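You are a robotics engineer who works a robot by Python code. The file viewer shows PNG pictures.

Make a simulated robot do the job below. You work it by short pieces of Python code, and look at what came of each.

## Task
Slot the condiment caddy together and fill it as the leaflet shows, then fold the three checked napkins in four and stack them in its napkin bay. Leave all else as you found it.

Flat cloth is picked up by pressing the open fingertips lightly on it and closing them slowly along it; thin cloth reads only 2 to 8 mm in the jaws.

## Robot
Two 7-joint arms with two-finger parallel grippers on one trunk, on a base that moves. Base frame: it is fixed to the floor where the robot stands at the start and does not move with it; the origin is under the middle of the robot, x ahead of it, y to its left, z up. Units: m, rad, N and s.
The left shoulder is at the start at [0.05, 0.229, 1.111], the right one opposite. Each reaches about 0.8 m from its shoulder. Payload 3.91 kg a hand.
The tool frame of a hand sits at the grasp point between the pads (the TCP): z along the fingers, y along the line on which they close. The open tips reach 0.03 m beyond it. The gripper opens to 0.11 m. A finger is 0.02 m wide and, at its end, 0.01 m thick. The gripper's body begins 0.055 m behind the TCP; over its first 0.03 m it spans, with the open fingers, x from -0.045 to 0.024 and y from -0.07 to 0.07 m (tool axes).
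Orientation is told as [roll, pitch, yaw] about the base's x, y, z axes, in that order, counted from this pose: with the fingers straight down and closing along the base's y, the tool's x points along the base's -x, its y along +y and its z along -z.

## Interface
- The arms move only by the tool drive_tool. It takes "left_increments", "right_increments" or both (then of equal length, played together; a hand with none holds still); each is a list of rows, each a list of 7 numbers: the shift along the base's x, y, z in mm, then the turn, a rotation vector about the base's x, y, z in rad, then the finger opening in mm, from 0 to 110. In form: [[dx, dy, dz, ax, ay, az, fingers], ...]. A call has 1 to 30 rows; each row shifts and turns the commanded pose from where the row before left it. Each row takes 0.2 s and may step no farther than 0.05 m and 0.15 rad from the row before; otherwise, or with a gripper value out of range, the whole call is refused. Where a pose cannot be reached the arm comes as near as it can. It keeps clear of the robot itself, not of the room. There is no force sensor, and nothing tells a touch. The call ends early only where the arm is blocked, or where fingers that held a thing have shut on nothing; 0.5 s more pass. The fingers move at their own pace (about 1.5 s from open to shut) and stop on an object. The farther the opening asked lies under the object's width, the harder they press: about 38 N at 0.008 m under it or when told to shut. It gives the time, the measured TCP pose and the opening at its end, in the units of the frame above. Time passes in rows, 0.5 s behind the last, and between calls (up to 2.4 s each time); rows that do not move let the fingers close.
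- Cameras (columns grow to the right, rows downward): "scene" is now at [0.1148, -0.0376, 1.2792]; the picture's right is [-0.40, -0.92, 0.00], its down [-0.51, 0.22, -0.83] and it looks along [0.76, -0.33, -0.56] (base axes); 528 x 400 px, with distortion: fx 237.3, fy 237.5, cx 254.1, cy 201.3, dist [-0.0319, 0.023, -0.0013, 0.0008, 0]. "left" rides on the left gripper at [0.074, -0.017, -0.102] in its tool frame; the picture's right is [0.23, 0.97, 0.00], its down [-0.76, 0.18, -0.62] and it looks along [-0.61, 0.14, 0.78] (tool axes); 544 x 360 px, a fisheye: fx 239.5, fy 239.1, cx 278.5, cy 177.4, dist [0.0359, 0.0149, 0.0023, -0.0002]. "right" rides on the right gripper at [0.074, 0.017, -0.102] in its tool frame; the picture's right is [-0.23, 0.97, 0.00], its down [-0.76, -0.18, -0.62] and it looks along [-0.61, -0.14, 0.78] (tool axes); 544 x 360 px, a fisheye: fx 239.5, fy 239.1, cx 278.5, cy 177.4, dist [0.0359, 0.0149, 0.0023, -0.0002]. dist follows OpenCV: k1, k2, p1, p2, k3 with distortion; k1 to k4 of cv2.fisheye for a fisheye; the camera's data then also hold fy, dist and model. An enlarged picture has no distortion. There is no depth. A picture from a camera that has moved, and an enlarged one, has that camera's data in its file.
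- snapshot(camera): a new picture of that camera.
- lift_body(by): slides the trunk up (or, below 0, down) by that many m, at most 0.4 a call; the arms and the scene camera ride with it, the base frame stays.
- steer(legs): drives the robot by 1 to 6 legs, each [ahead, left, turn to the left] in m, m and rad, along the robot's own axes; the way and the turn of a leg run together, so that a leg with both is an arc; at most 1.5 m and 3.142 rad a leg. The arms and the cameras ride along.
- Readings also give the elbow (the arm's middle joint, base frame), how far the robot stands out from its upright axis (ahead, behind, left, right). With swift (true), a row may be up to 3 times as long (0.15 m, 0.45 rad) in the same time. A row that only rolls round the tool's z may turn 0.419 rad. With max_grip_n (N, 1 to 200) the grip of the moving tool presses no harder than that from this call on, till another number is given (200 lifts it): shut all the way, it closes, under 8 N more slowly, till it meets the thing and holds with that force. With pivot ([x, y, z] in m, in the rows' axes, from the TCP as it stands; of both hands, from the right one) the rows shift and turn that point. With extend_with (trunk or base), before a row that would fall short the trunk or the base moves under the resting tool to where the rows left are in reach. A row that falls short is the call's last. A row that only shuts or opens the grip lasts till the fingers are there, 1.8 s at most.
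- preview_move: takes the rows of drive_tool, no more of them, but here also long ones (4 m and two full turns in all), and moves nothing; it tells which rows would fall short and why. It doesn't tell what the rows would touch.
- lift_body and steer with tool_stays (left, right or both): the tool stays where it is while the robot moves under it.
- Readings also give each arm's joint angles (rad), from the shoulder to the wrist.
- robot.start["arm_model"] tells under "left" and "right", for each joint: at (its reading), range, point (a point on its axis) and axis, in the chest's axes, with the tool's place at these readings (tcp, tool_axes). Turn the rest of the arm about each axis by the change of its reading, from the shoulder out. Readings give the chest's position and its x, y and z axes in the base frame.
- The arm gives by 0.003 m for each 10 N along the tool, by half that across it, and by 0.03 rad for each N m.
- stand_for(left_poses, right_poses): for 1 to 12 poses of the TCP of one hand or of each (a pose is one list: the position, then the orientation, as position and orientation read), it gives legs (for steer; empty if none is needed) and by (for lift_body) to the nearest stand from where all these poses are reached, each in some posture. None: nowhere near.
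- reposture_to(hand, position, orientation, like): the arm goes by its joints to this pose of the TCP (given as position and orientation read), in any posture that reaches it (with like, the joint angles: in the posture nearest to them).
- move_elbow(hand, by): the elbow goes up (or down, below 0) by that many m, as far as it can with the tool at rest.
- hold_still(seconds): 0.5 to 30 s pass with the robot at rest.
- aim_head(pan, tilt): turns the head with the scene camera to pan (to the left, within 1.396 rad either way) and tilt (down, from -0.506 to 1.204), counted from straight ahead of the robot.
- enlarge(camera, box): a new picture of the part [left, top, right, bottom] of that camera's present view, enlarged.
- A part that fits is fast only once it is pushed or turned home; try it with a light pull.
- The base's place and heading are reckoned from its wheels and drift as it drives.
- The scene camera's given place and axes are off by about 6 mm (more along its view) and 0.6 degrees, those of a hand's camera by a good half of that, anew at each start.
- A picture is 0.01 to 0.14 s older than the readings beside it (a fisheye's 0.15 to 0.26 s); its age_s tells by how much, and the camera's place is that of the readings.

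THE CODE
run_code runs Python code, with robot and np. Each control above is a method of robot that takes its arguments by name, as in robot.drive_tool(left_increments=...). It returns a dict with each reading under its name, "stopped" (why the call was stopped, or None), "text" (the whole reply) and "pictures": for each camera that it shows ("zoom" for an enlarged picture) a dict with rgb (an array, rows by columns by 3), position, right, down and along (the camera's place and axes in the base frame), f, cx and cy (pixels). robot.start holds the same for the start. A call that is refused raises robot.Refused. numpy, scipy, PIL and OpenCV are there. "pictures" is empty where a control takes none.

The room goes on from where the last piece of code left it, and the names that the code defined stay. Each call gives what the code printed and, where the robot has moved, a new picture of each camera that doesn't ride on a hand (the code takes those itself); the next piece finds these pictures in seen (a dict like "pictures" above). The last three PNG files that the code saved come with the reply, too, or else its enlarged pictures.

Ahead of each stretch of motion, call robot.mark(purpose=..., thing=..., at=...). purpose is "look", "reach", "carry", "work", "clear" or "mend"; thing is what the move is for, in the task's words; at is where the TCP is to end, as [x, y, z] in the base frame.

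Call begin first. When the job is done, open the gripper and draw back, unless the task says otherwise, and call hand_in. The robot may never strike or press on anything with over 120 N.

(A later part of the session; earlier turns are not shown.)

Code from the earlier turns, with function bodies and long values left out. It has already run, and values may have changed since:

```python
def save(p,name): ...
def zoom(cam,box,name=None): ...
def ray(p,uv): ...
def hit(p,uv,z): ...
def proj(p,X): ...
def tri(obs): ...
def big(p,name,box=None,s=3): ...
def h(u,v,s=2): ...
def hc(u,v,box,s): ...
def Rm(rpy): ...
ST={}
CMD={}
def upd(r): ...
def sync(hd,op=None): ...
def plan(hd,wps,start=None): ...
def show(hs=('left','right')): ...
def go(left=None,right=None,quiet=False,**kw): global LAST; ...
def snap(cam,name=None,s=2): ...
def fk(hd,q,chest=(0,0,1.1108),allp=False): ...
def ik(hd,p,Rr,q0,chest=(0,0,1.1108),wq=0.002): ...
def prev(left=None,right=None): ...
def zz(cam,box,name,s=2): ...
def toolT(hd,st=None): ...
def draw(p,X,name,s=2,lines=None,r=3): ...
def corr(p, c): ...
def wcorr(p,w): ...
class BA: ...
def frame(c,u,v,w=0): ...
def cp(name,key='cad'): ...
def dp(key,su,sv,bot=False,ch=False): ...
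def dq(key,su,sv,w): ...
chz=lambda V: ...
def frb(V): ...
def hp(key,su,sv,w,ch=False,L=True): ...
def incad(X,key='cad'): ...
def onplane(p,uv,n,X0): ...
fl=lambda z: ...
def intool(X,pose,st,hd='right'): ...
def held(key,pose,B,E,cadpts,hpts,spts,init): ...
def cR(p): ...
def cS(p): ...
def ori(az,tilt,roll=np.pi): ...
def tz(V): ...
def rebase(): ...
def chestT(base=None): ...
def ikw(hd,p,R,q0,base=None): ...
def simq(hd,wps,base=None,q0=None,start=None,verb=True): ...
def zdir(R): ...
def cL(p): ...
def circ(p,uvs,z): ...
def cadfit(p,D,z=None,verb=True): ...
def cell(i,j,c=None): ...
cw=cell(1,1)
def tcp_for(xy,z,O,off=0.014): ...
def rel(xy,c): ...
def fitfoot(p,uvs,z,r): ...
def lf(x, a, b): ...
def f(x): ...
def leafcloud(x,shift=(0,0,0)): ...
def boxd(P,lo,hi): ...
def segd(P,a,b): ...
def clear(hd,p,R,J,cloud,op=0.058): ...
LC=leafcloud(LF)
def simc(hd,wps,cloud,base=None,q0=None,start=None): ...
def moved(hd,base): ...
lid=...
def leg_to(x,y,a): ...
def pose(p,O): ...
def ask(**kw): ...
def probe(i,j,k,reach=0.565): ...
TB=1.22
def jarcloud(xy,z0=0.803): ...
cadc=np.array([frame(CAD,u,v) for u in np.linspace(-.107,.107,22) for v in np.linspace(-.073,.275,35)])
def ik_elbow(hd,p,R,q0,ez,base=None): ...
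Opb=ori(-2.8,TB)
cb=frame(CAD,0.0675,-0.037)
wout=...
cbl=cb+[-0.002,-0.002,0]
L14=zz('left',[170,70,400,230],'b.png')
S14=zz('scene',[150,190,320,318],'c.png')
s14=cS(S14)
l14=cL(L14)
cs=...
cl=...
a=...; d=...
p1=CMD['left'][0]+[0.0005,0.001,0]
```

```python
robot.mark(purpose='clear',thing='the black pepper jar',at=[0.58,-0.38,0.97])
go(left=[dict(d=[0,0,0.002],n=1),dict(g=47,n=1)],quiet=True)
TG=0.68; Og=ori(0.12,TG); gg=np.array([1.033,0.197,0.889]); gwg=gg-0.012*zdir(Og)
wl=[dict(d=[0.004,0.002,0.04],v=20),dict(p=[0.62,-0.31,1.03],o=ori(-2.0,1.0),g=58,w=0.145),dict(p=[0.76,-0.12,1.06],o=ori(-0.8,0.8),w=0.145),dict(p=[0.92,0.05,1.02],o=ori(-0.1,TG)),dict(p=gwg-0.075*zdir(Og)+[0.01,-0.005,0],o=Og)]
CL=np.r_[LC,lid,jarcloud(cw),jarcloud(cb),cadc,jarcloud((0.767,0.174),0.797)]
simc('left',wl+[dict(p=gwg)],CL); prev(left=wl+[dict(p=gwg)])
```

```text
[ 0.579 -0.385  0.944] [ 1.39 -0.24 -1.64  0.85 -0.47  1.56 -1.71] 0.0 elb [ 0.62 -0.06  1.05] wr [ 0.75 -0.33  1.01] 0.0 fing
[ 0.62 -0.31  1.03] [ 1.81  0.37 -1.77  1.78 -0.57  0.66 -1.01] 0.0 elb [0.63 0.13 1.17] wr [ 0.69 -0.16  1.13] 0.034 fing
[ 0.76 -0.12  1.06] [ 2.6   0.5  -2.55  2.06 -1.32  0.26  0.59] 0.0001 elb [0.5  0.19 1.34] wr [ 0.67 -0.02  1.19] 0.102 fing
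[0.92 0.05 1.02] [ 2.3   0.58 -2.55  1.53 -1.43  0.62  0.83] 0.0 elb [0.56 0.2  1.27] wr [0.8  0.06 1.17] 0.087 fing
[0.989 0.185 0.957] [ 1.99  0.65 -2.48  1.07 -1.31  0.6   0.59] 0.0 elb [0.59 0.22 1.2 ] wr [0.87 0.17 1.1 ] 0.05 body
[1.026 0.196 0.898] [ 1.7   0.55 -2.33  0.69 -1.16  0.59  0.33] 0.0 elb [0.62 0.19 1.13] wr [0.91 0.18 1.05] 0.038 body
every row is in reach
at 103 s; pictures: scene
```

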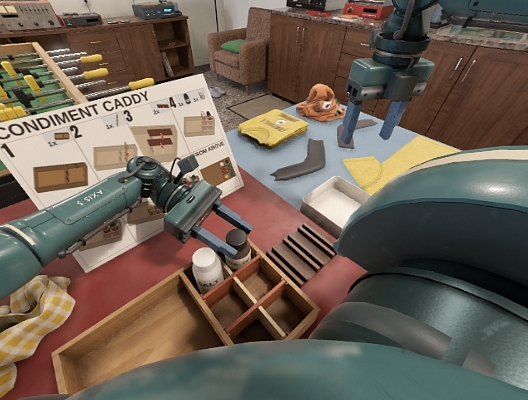

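```python
robot.mark(purpose='reach',thing='the green herb jar',at=list(gwg))
go(left=wl[:3]); 
go(left=wl[3:])
L16=zz('left',[200,70,370,190],'a.png'); S16=zz('scene',[150,190,320,318],'c.png')
```

```text
left [ 0.7605 -0.1205  1.0605] [0.005 0.806 2.346] open 0.0576 q [2.604, 0.492, -2.559, 2.058, -1.312, 0.234, 0.586] elb [0.503, 0.183, 1.341]
t 107.6 base [0.2685, -0.1664, -0.079] chest [0.2682, -0.166, 1.1102]
left [0.9889 0.1852 0.957 ] [ 0.     0.681 -3.027] open 0.0576 q [1.827, 0.757, -2.096, 1.063, -1.609, 0.764, 0.607] elb [0.583, 0.2401, 1.159]
t 110.5 base [0.2685, -0.1664, -0.079] chest [0.2682, -0.1661, 1.1086]
at 110 s; pictures: scene, a.png, c.png
```

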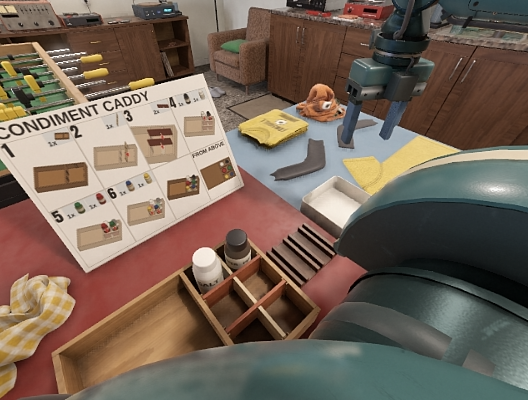

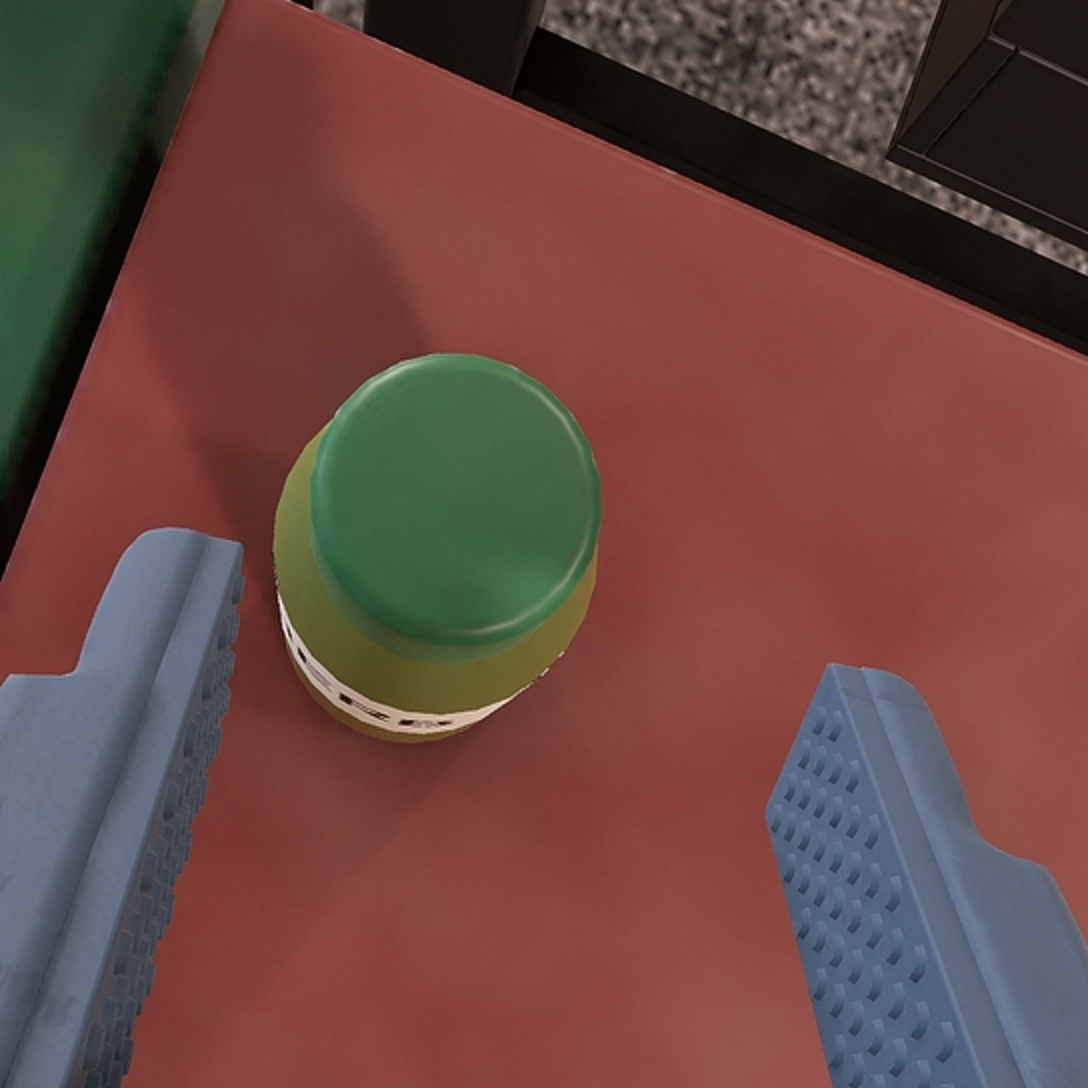

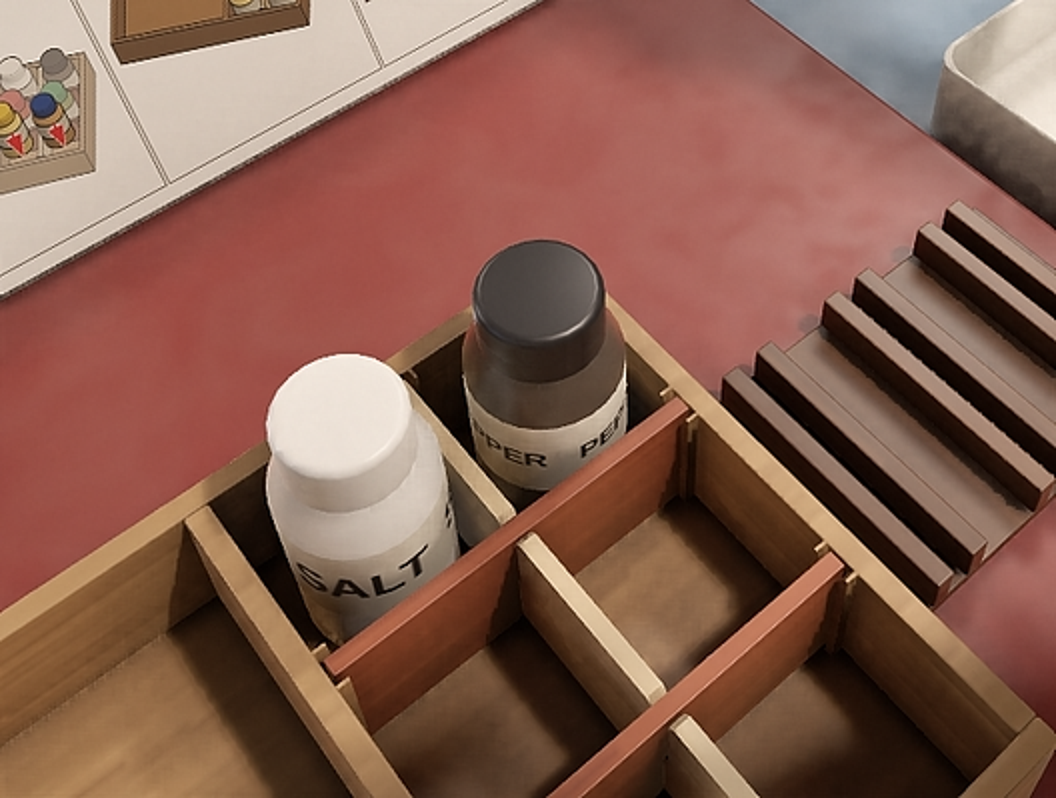

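```python
uv=[(445,353),(360,385),(311,490),(350,595),(470,645),(560,600),(601,510),(560,400)]
for z in(0.892,0.896): print(circ(cL(L16),uv,z))
cc,d=circ(cL(L16),uv,0.893); gg=np.r_[cc,0.889]; gwg=gg-0.016*zdir(Og)
go(left=[dict(p=gwg-0.035*zdir(Og),v=20),dict(p=gwg,v=13)])
L17=zz('left',[200,70,370,190],'a.png')
```

```text
(array([1.0359, 0.1988]), np.float64(0.038398347845257676))
(array([1.0348, 0.1989]), np.float64(0.037550588690934))
left [1.0266 0.1972 0.9016] [-0.002  0.682 -3.025] open 0.0576 q [1.607, 0.6, -1.997, 0.681, -1.461, 0.688, 0.358] elb [0.614, 0.1971, 1.11]
t 112.0 base [0.2685, -0.1664, -0.079] chest [0.2683, -0.1661, 1.1086]
at 112 s; pictures: scene, a.png
```

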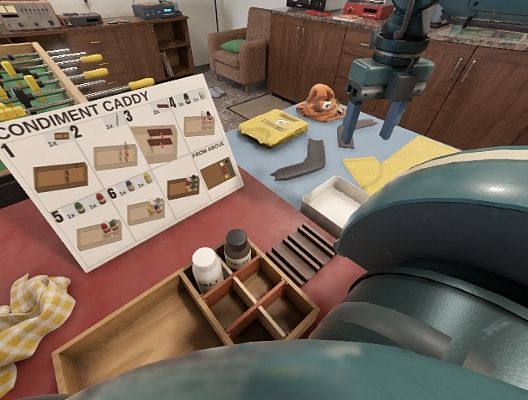

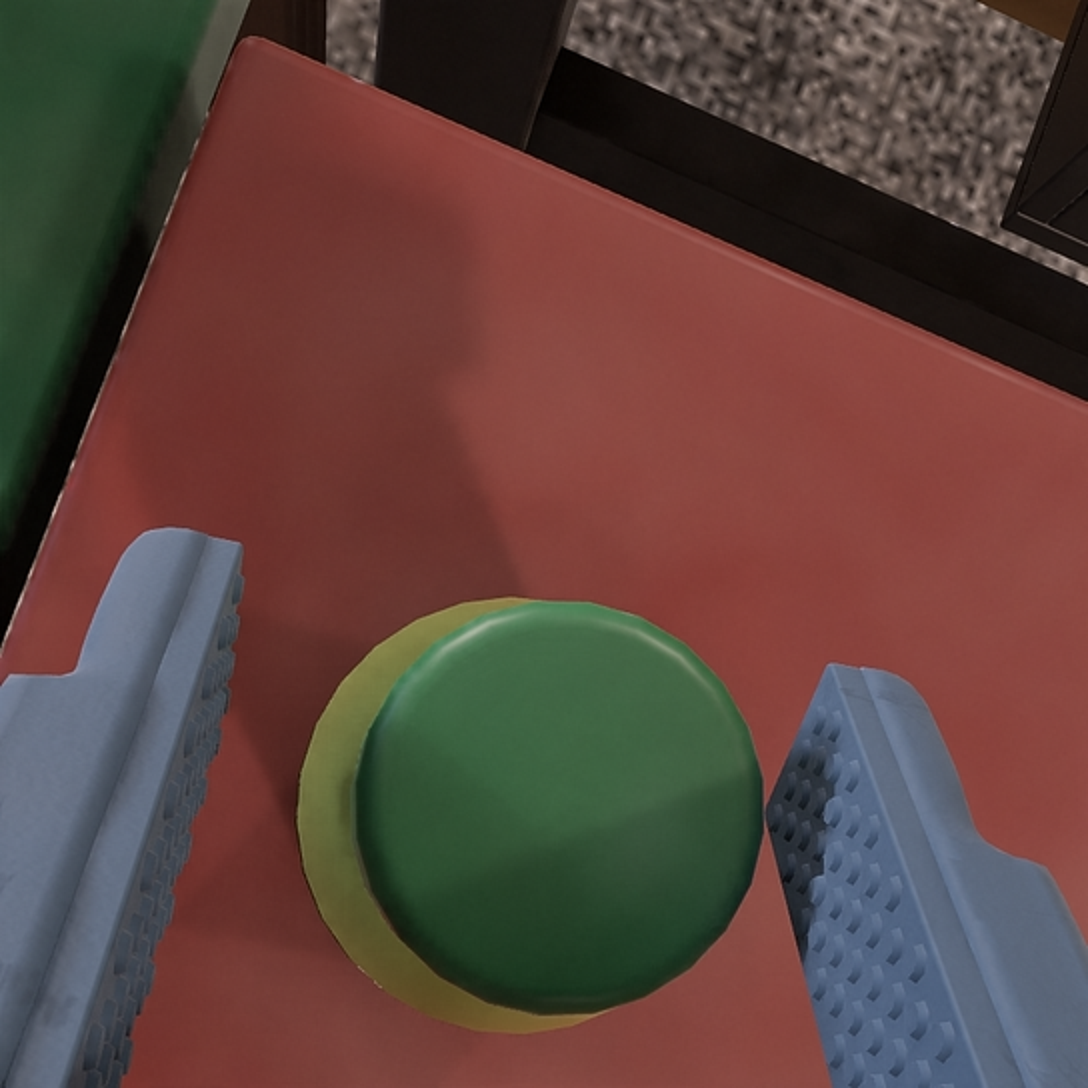

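```python
uv=[(565,601),(440,645),(355,800),(420,955),(560,1014),(690,965),(764,810),(700,655)]
cc,d=circ(cL(L17),uv,0.894); print(cc,d)
p_,T_=toolT('left'); off=T_.T@(np.r_[cc,0.889]-p_); print(off)
go(left=[dict(d=T_[:,1]*off[1],n=1,g=46),dict(g=0,n=1)],max_grip_n=25)
g0=CMD['left'][0]; Opg=ori(-1.8,TG); cg=cell(0,-1)+[-0.002,-0.004,0]
wl=[dict(p=g0+[-0.003,-0.002,0.022],v=12),dict(p=g0+[-0.04,-0.04,0.08]),dict(p=[0.90,0.02,1.02],o=ori(-0.2,TG)),dict(p=[0.76,-0.13,1.05],o=ori(-0.8,TG)),dict(p=[0.58,-0.31,1.04],o=ori(-1.5,TG)),dict(p=tcp_for(cg,1.02,Opg,.016),o=Opg),dict(p=tcp_for(cg,0.968,Opg,.016),v=25)]
simc('left',wl+[dict(p=tcp_for(cg,0.897,Opg,.016))],CL); prev(left=wl+[dict(p=tcp_for(cg,0.897,Opg,.016))])
```

```text
[1.0338 0.195 ] 0.03743081349436797
[-0.0026  0.0031  0.0141]
left [1.0272 0.1945 0.901 ] [-0.004  0.682 -3.026] open 0.0378 q [1.607, 0.597, -2.0, 0.684, -1.466, 0.688, 0.368] elb [0.6141, 0.1961, 1.1101]
t 113.0 base [0.2685, -0.1664, -0.079] chest [0.2684, -0.1661, 1.1086]
[1.023 0.193 0.923] [ 1.67  0.63 -2.02  0.75 -1.49  0.72  0.41] 0.0 elb [0.61 0.2  1.13] wr [0.9  0.18 1.07] 0.04 body
[0.986 0.155 0.981] [ 1.88  0.73 -2.09  1.12 -1.65  0.83  0.7 ] 0.0 elb [0.58 0.23 1.17] wr [0.87 0.14 1.13] 0.054 body
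[0.9  0.02 1.02] [ 2.05  0.78 -2.06  1.61 -1.72  0.89  0.81] 0.0 elb [0.56 0.25 1.21] wr [0.78 0.04 1.17] 0.101 upper
[ 0.76 -0.13  1.05] [ 2.11  0.73 -1.92  1.99 -1.56  0.85  0.61] 0.0 elb [0.56 0.23 1.23] wr [ 0.68 -0.04  1.2 ] 0.078 fing
[ 0.58 -0.31  1.04] [ 2.03  0.28 -1.71  2.05 -1.44  0.72  0.42] 0.0 elb [0.61 0.1  1.24] wr [ 0.57 -0.19  1.19] 0.104 fing
[ 0.496 -0.378  1.032] [ 1.97  0.01 -1.62  1.94 -1.37  0.72  0.25] 0.0 elb [0.62 0.02 1.23] wr [ 0.52 -0.26  1.18] 0.099 fing
[ 0.496 -0.378  0.98 ] [ 1.92 -0.02 -1.75  1.97 -1.53  0.62  0.33] 0.0 elb [0.63 0.01 1.21] wr [ 0.52 -0.26  1.13] 0.048 fing
[ 0.496 -0.378  0.909] [ 1.79 -0.07 -1.89  1.96 -1.79  0.54  0.46] 0.0 elb [ 0.63 -0.01  1.17] wr [ 0.52 -0.26  1.06] 0.003 fing
every row is in reach
at 113 s; pictures: scene
```

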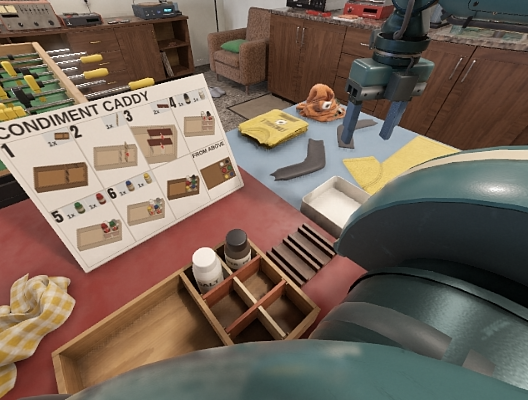

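```python
robot.mark(purpose='carry',thing='the green herb jar',at=list(tcp_for(cg,0.897,Opg,.016)))
go(left=wl)
L18=zz('left',[170,70,400,230],'b.png')
S18=zz('scene',[150,215,320,343],'c.png')
```

```text
left [ 0.497  -0.3782  0.98  ] [0.    0.68  1.338] open 0.0376 q [1.941, -0.028, -1.772, 1.965, -1.51, 0.585, 0.325] elb [0.6229, 0.0078, 1.2181]
t 119.3 base [0.2685, -0.1664, -0.079] chest [0.2683, -0.1658, 1.1103]
at 119 s; pictures: scene, b.png, c.png
```

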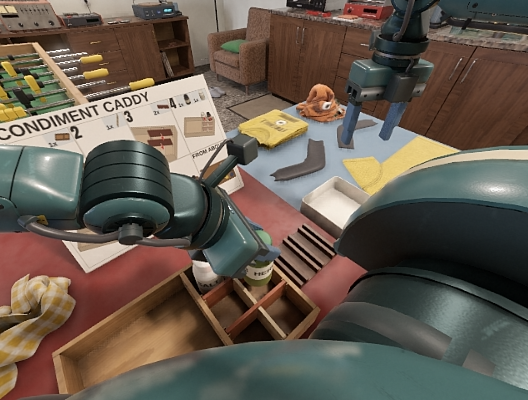

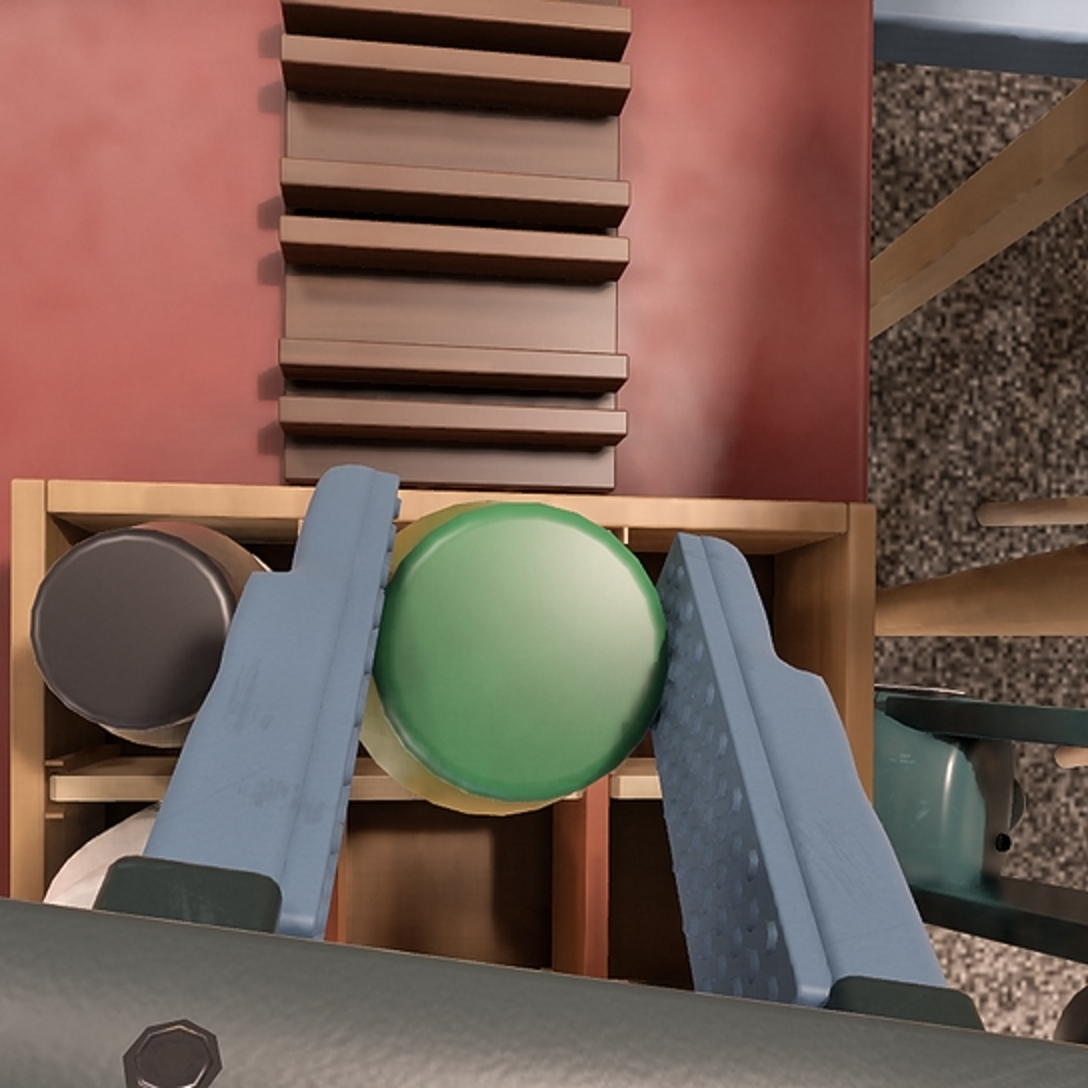

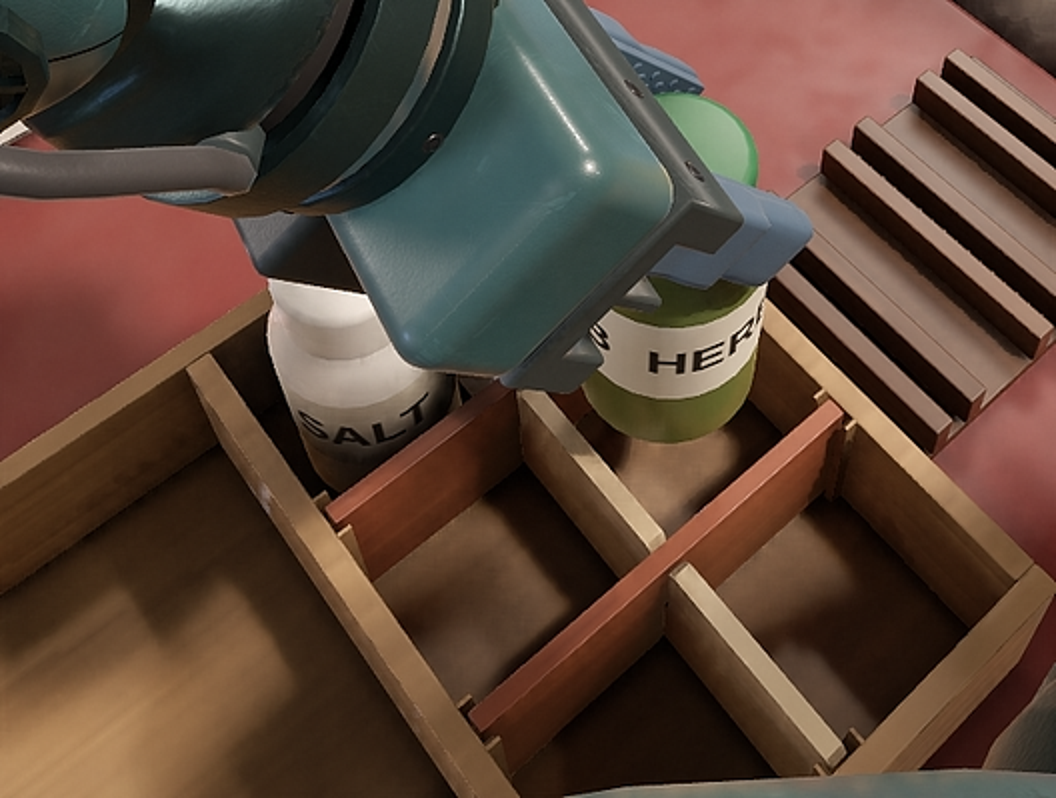

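```python
s18=cS(S18); l18=cL(L18)
cs=cadfit(s18,{'r3':(824,392),'r4':(856,424),'FMr':(209,354),'FMl':(186,370),'NRi':(1017,582),'m1':(314,503),'m3':(457,708)},z=0.852)
a,d=fitfoot(s18,[(584,392),(610,424),(670,443),(720,425),(750,390)],0.873,0.0245); print('scene foot',rel(a,cs),d); r1_=rel(a,cs)
cl=cadfit(l18,{'FRo':(11,479),'FRi':(47,512),'NRo':(875,503),'NRi':(847,533),'fr':(47,763),'fl':(46,815),'r4':(625,526),'r1':(300,520)})
a,d=circ(l18,[(520,502),(425,540),(374,650),(420,755),(520,803),(620,765),(668,650),(620,545)],ST['left_position'][2]-0.007); print('hand cap',rel(a,cl),d); r2_=rel(a,cl)
err=(r1_+r2_)/2-[0,-34]; print(err)
```

```text
cad [ 0.4974 -0.3495 -0.0675  0.852 ] rms 0.3569403290030729
scene foot [  1.5298 -29.3917] 0.00045986356809696663
cad [ 0.4924 -0.3544 -0.0608  0.8513] rms 0.5185028470668285
hand cap [  3.9396 -29.1192] 0.03743325180828042
[2.7347 4.7445]
at 119 s; pictures: none, as the robot has not moved
```

```python
p1=CMD['left'][0]+[-0.003,-0.0045,0]
go(left=[dict(p=[p1[0],p1[1],0.968],v=10),dict(p=[p1[0],p1[1],0.925],v=14),dict(p=[p1[0],p1[1],0.911],v=5)])
S19=zz('scene',[150,215,320,343],'c.png')
```

```text
left [ 0.4941 -0.3826  0.9147] [-0.002  0.684  1.337] open 0.0376 q [1.85, -0.103, -1.92, 1.943, -1.761, 0.48, 0.482] elb [0.628, -0.0151, 1.1881]
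t 121.3 base [0.2685, -0.1664, -0.079] chest [0.2681, -0.1654, 1.1102]
at 121 s; pictures: scene, c.png
```

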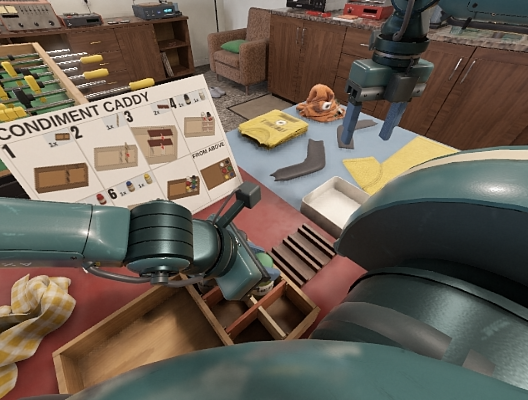

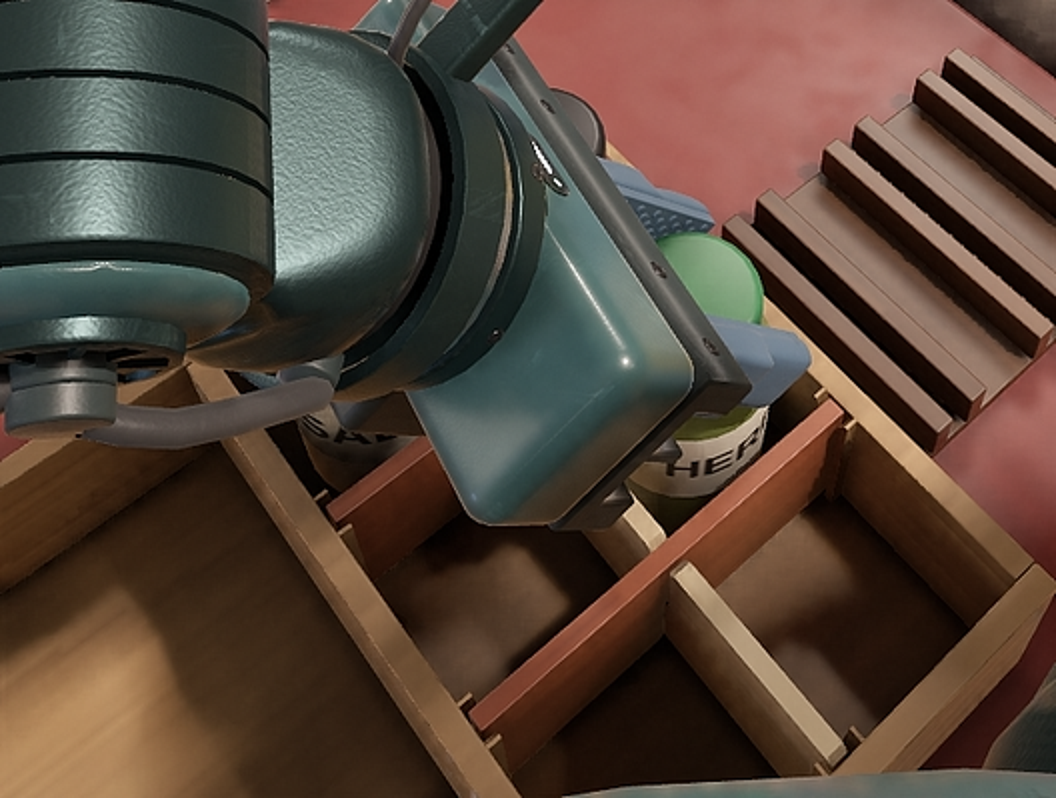

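```python
robot.mark(purpose='clear',thing='the green herb jar',at=[0.5,-0.36,0.98])
go(left=[dict(d=[0,0,0.003],n=1),dict(g=47,n=1)],quiet=True)
wl=[dict(d=[0.003,0.012,0.04],v=20),dict(p=[0.58,-0.27,1.02],o=ori(-1.4,0.55),g=36),dict(p=[0.72,-0.07,1.03],o=ori(-0.6,0.35)),dict(p=[0.76,0.0,1.0],o=ori(-0.3,0.3))]
CL=np.r_[LC,lid,jarcloud(cw),jarcloud(cb),cadc,jarcloud((0.767,0.174),0.797)]
simc('left',wl,CL); prev(left=wl)
robot.mark(purpose='reach',thing='the yellow checked napkin',at=[0.85,0.04,0.83])
go(left=wl)
r=robot.aim_head(pan=0.1,tilt=0.78); upd(r)
L20=snap('left','a.png'); L20a=zz('left',[150,0,420,200],'b.png')
```

```text
[ 0.496 -0.37   0.954] [ 1.92 -0.03 -1.84  2.   -1.61  0.53  0.4 ] 0.0 elb [0.63 0.01 1.21] wr [ 0.52 -0.25  1.1 ] 0.007 fing
[ 0.58 -0.27  1.02] [ 2.13  0.31 -1.81  2.13 -1.4   0.76  0.51] 0.0 elb [0.6  0.11 1.26] wr [ 0.56 -0.17  1.18] 0.039 fing
[ 0.72 -0.07  1.03] [ 2.27  0.73 -2.07  2.03 -1.33  1.09  0.68] 0.0 elb [0.54 0.24 1.26] wr [ 0.67 -0.03  1.21] 0.097 fing
[ 0.76 -0.    1.  ] [ 2.25  0.81 -2.18  1.93 -1.39  1.12  0.79] 0.0 elb [0.54 0.26 1.24] wr [0.71 0.02 1.18] 0.132 fing
every row is in reach
left [0.761  0.0003 0.9998] [0.005 0.304 2.845] open 0.0356 q [2.244, 0.81, -2.183, 1.93, -1.391, 1.117, 0.787] elb [0.535, 0.2569, 1.2421]
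t 125.8 base [0.2685, -0.1664, -0.079] chest [0.2683, -0.1658, 1.1099]
at 127 s; pictures: scene, a.png, b.png
```

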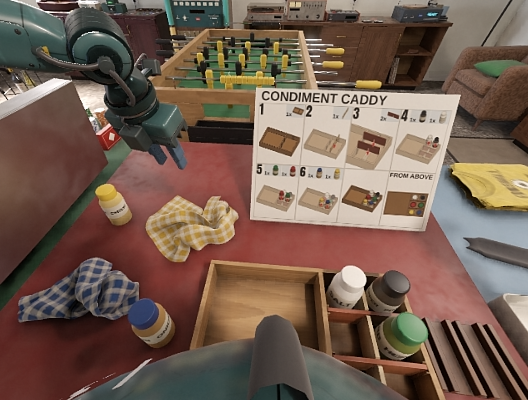

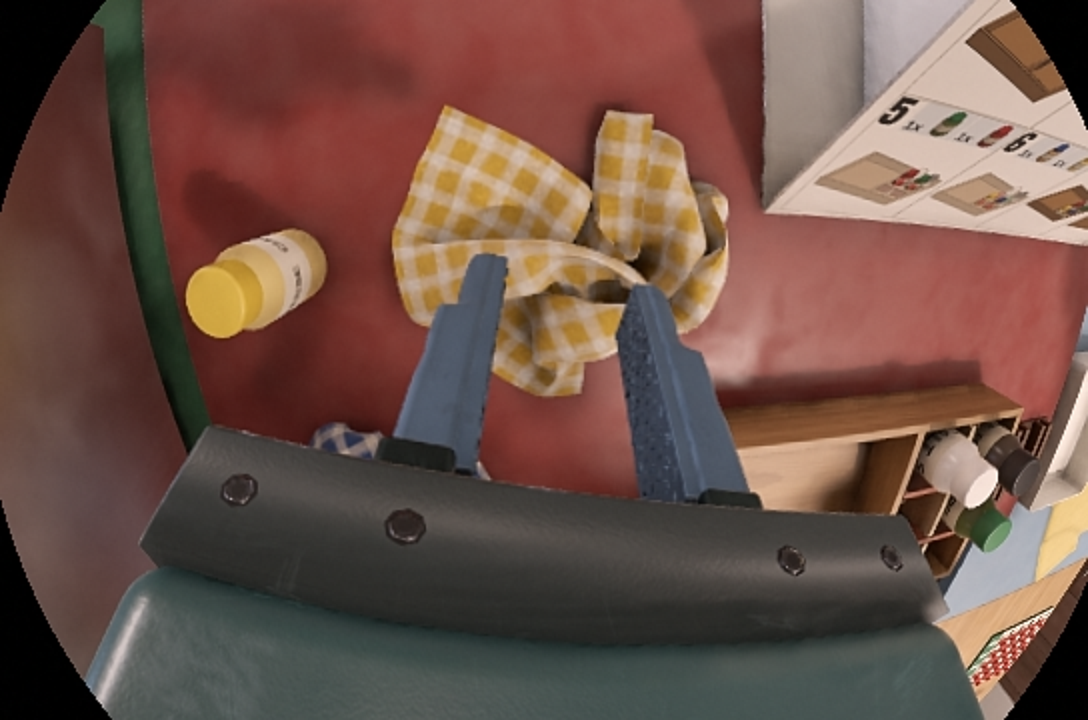

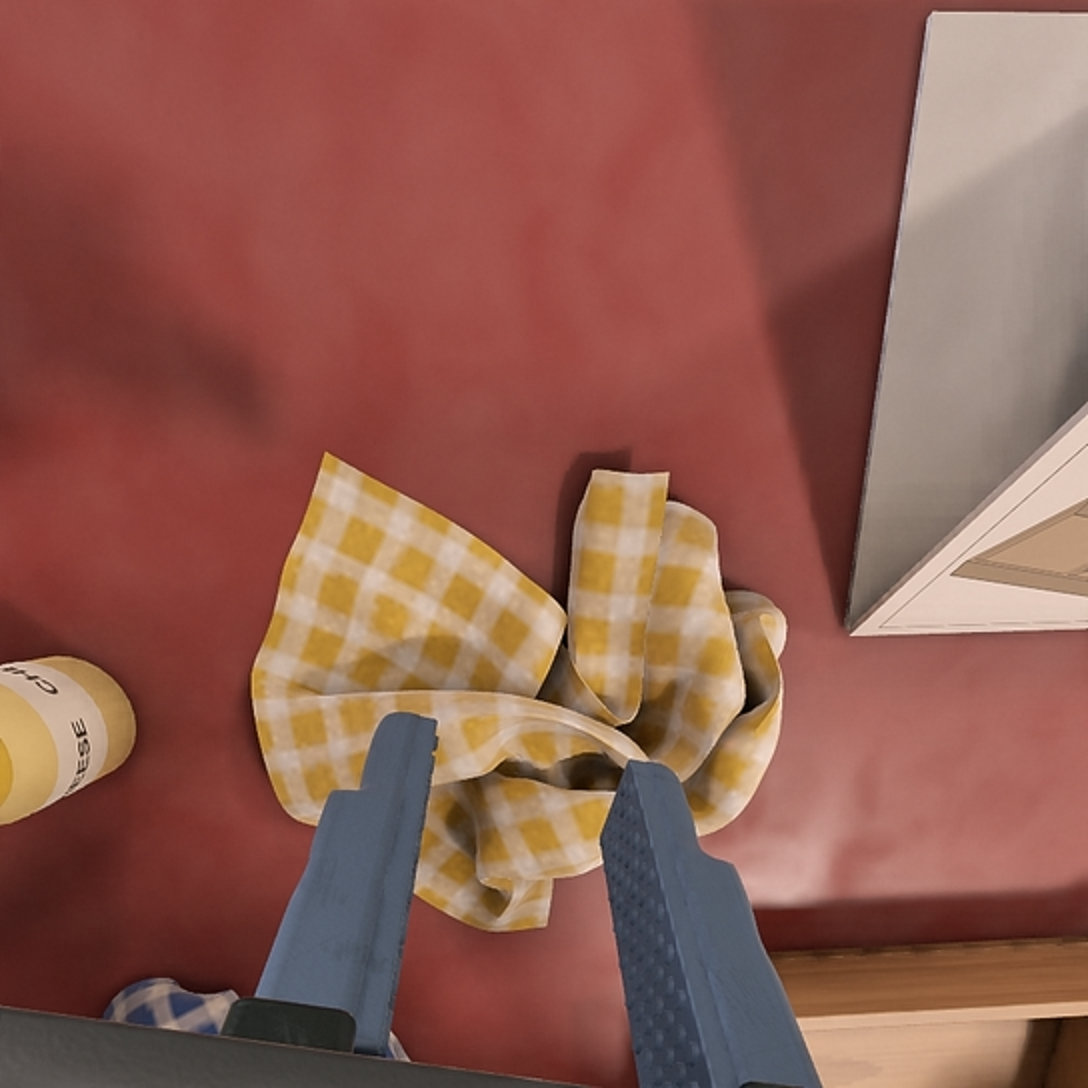

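```python
show()
S20=zz('scene',[125,175,255,273],'a.png')
S20b=zz('scene',[5,235,185,370],'b.png')
l20=cL(L20a)
for n,uv in [('corner A',(326,452)),('corner B',(669,472)),('corner C',(546,927))]: print(n,hit(l20,h(*uv),0.80))
e1_=hit(l20,h(326,452),0.8); print(hit(l20,h(562,615),0.8)-e1_,hit(l20,h(255,665),0.8)-e1_)
```

```text
left [0.7608 0.0003 0.9998] [0.004 0.304 2.841] open 0.0356 q [2.244, 0.81, -2.183, 1.932, -1.393, 1.117, 0.785] elb [0.535, 0.2569, 1.2421]
right [ 0.4987 -0.665   1.0487] [0.    0.    2.566] open 0.07 q [0.81, 2.019, -0.613, 2.026, -1.189, 1.651, 0.674] elb [0.2, -0.676, 1.207]
t 127.3 base [0.2685, -0.1664, -0.079] chest [0.2683, -0.1658, 1.1099]
corner A [0.8576 0.05   0.8   ]
corner B [ 0.8405 -0.0784  0.8   ]
corner C [ 0.6532 -0.0171  0.8   ]
[-0.065  -0.0838  0.    ] [-0.0725  0.0422  0.    ]
at 127 s; pictures: a.png, b.png
```

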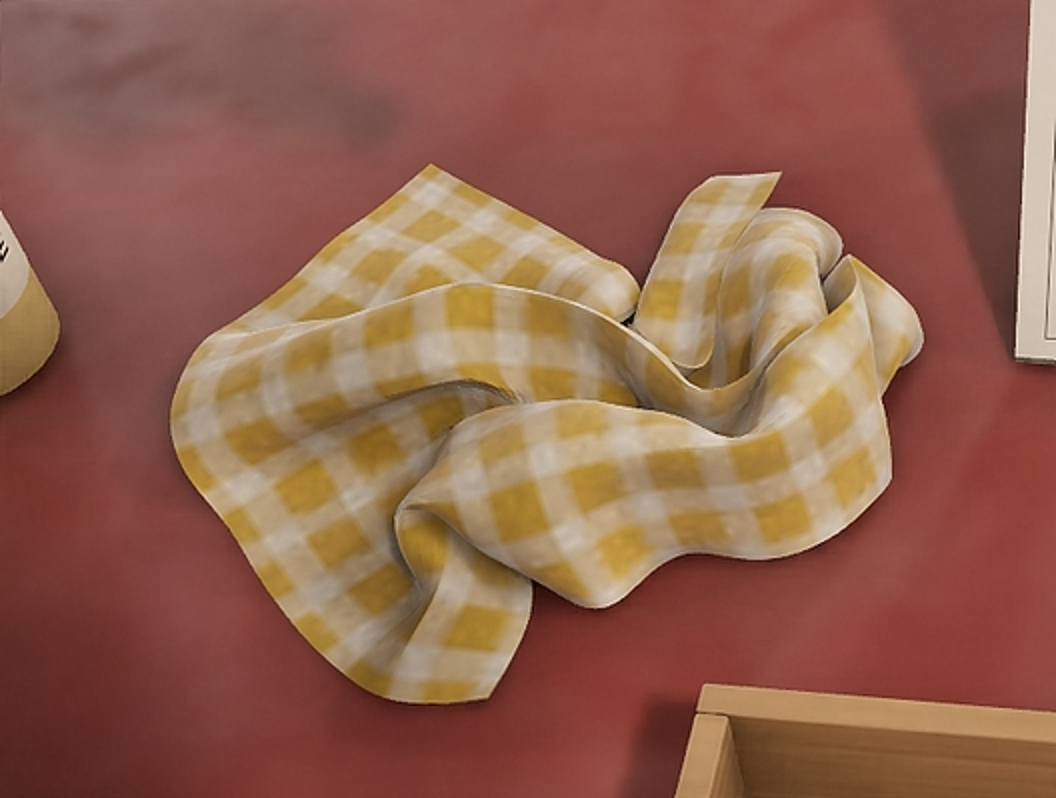

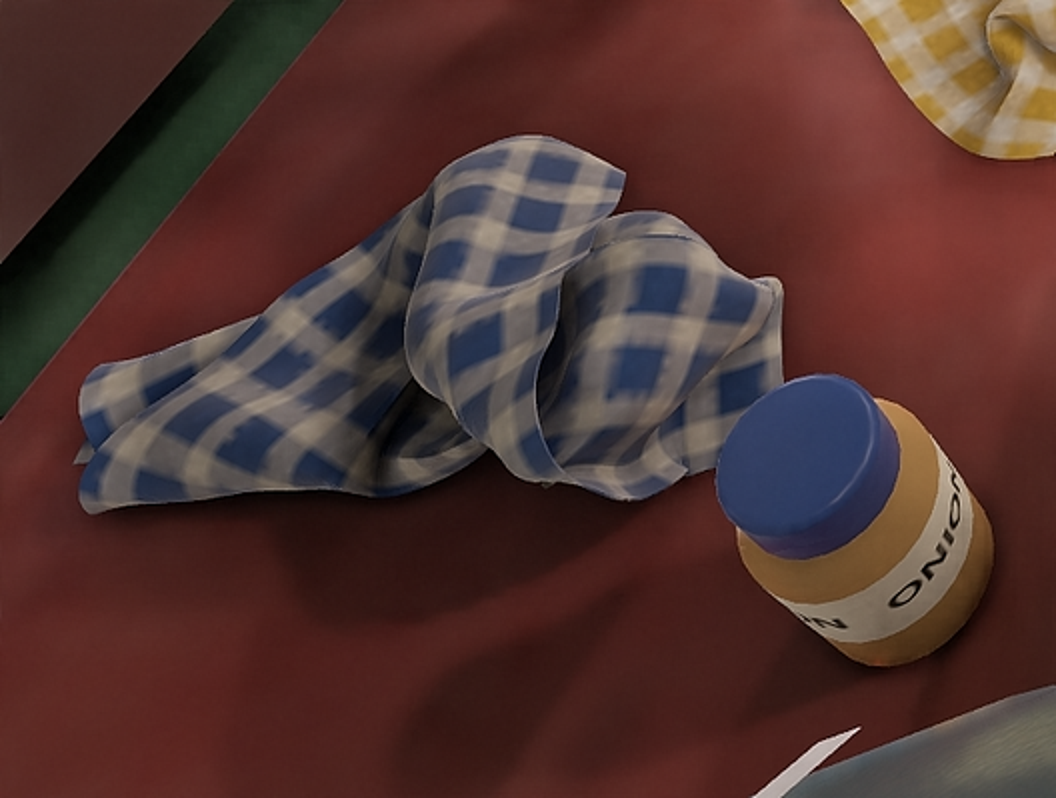

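```python
Oy=ori(0.15,0.0); gy=np.array([0.830,0.045])
wl=[dict(p=[0.815,0.04,0.92],o=ori(0.05,0.08),g=36),dict(p=[gy[0],gy[1],0.85],o=Oy,v=30),dict(p=[gy[0],gy[1],0.828],v=8)]
prev(left=wl)
robot.mark(purpose='reach',thing='the yellow checked napkin',at=[gy[0],gy[1],0.828])
go(left=wl)
L21=zz('left',[190,70,380,200],'a.png'); S21=zz('scene',[125,175,255,273],'b.png')
```

```text
every row is in reach
left [0.8307 0.0451 0.8277] [ 0.     0.    -2.991] open 0.0356 q [1.745, 0.616, -2.182, 1.337, -1.288, 1.119, 0.84] elb [0.608, 0.204, 1.1439]
t 129.6 base [0.2685, -0.1664, -0.079] chest [0.2685, -0.166, 1.1095]
at 130 s; pictures: scene, a.png, b.png
```

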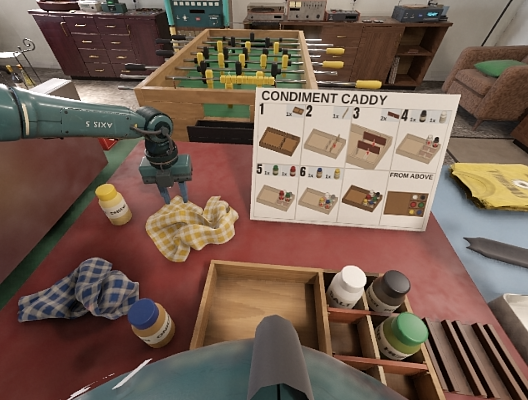

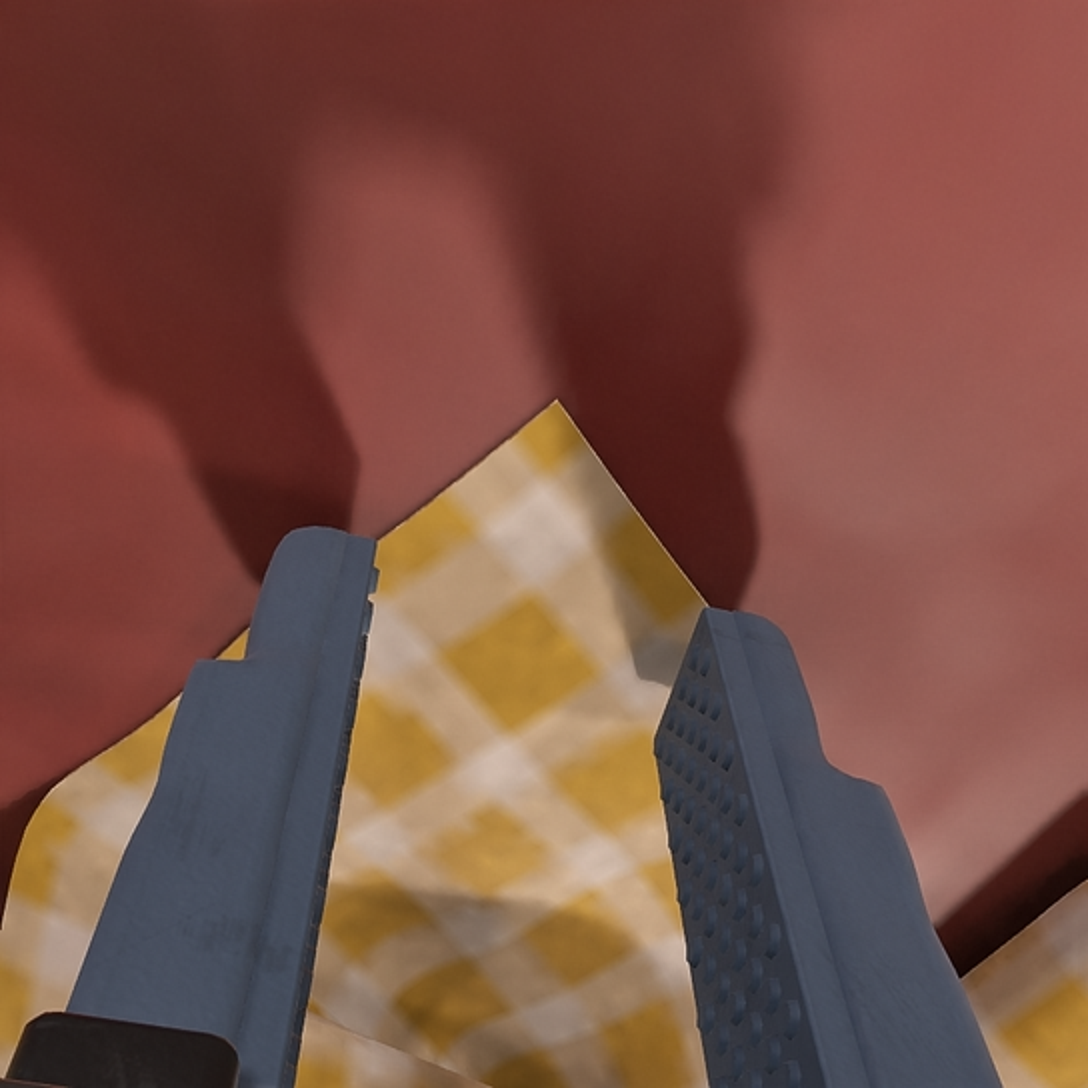

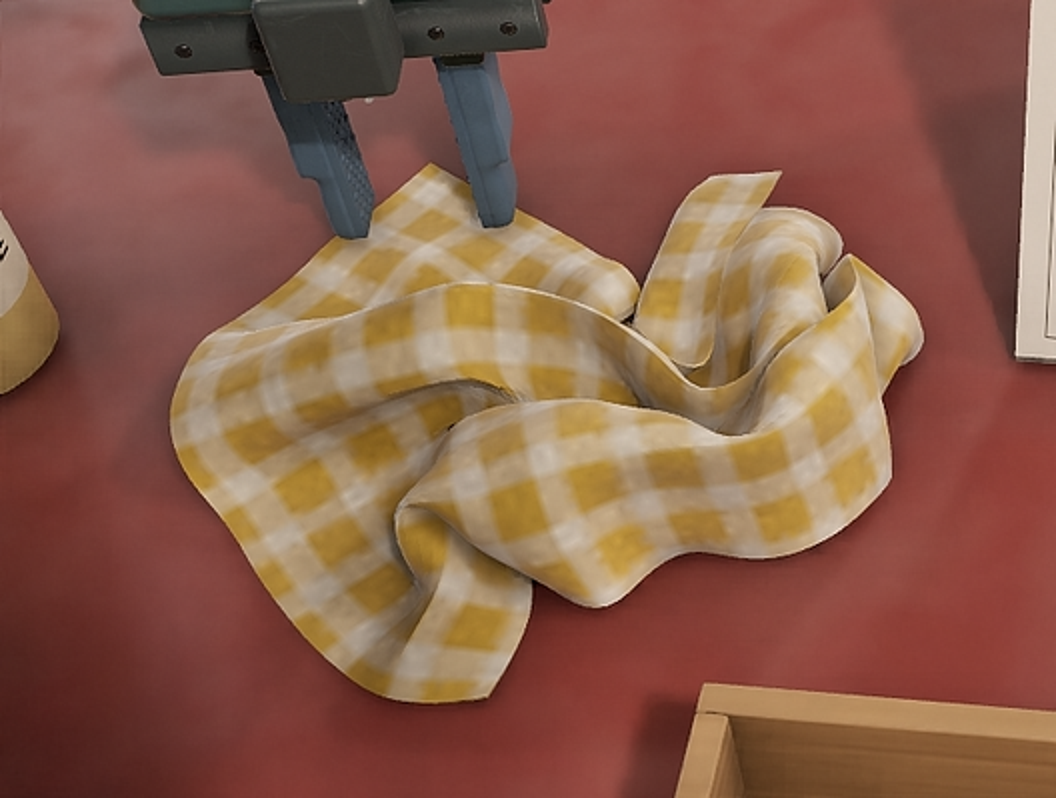

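```python
go(left=[dict(p=[gy[0],gy[1],0.8225],n=2)])
print('press',ST['left_position'][2]-0.8225)
L22=zz('left',[190,70,380,200],'a.png')
```

```text
left [0.8307 0.0451 0.8268] [ 0.002  0.002 -2.99 ] open 0.0356 q [1.742, 0.616, -2.182, 1.333, -1.29, 1.115, 0.838] elb [0.609, 0.2041, 1.1431]
t 130.1 base [0.2684, -0.1664, -0.079] chest [0.2675, -0.1662, 1.1098]
press 0.0042999999999999705
at 130 s; pictures: scene, a.png
```

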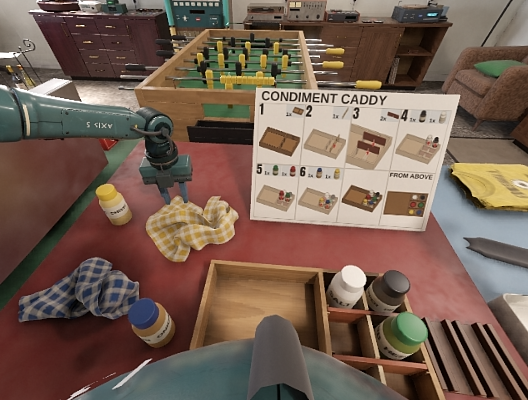

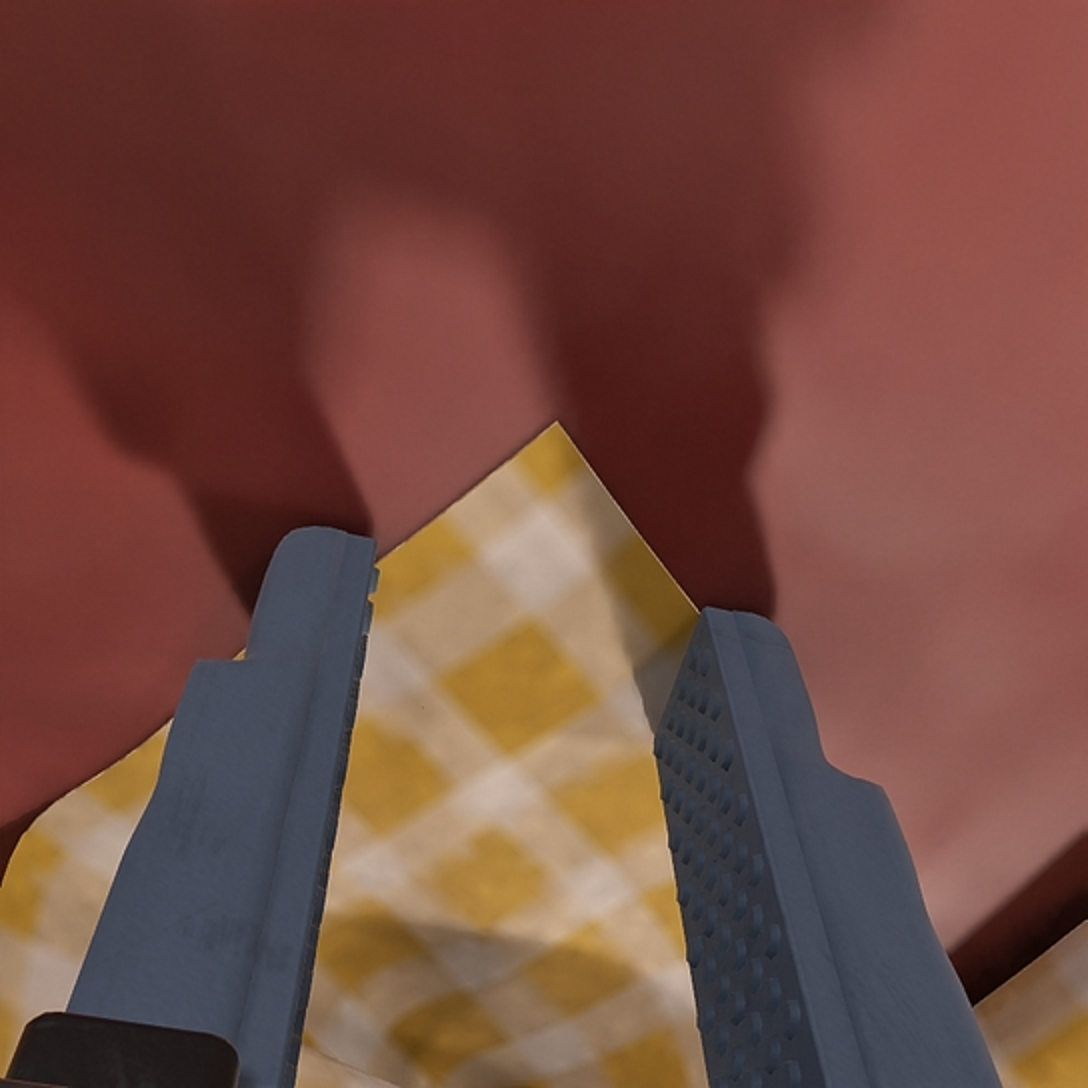

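```python
def closing(g0): return [dict(g=g,n=1) for g in range(int(g0)-6,11,-6)]+[dict(g=0,n=1)]
go(left=[dict(p=[gy[0],gy[1],0.8248],n=1)]+closing(36),max_grip_n=200)
L23=zz('left',[190,70,380,200],'a.png')
robot.mark(purpose='carry',thing='the yellow checked napkin',at=[0.69,-0.14,0.835])
go(left=[dict(d=[0,0,0.03],v=15),dict(p=[0.81,0.03,0.93],v=30)])
S23=zz('scene',[90,100,290,280],'b.png')
```

```text
left [0.831  0.0448 0.8269] [ 0.003  0.007 -2.991] open 0.0019 q [1.744, 0.618, -2.182, 1.34, -1.295, 1.11, 0.845] elb [0.6081, 0.2042, 1.1432]
t 132.6 base [0.2685, -0.1664, -0.079] chest [0.268, -0.1661, 1.1096]
left [0.8101 0.0307 0.9309] [ 0.002  0.004 -2.99 ] open 0.0019 q [1.951, 0.677, -2.119, 1.496, -1.244, 1.3, 0.923] elb [0.587, 0.2201, 1.194]
t 134.1 base [0.2685, -0.1664, -0.079] chest [0.2684, -0.1661, 1.1095]
at 134 s; pictures: scene, a.png, b.png
```

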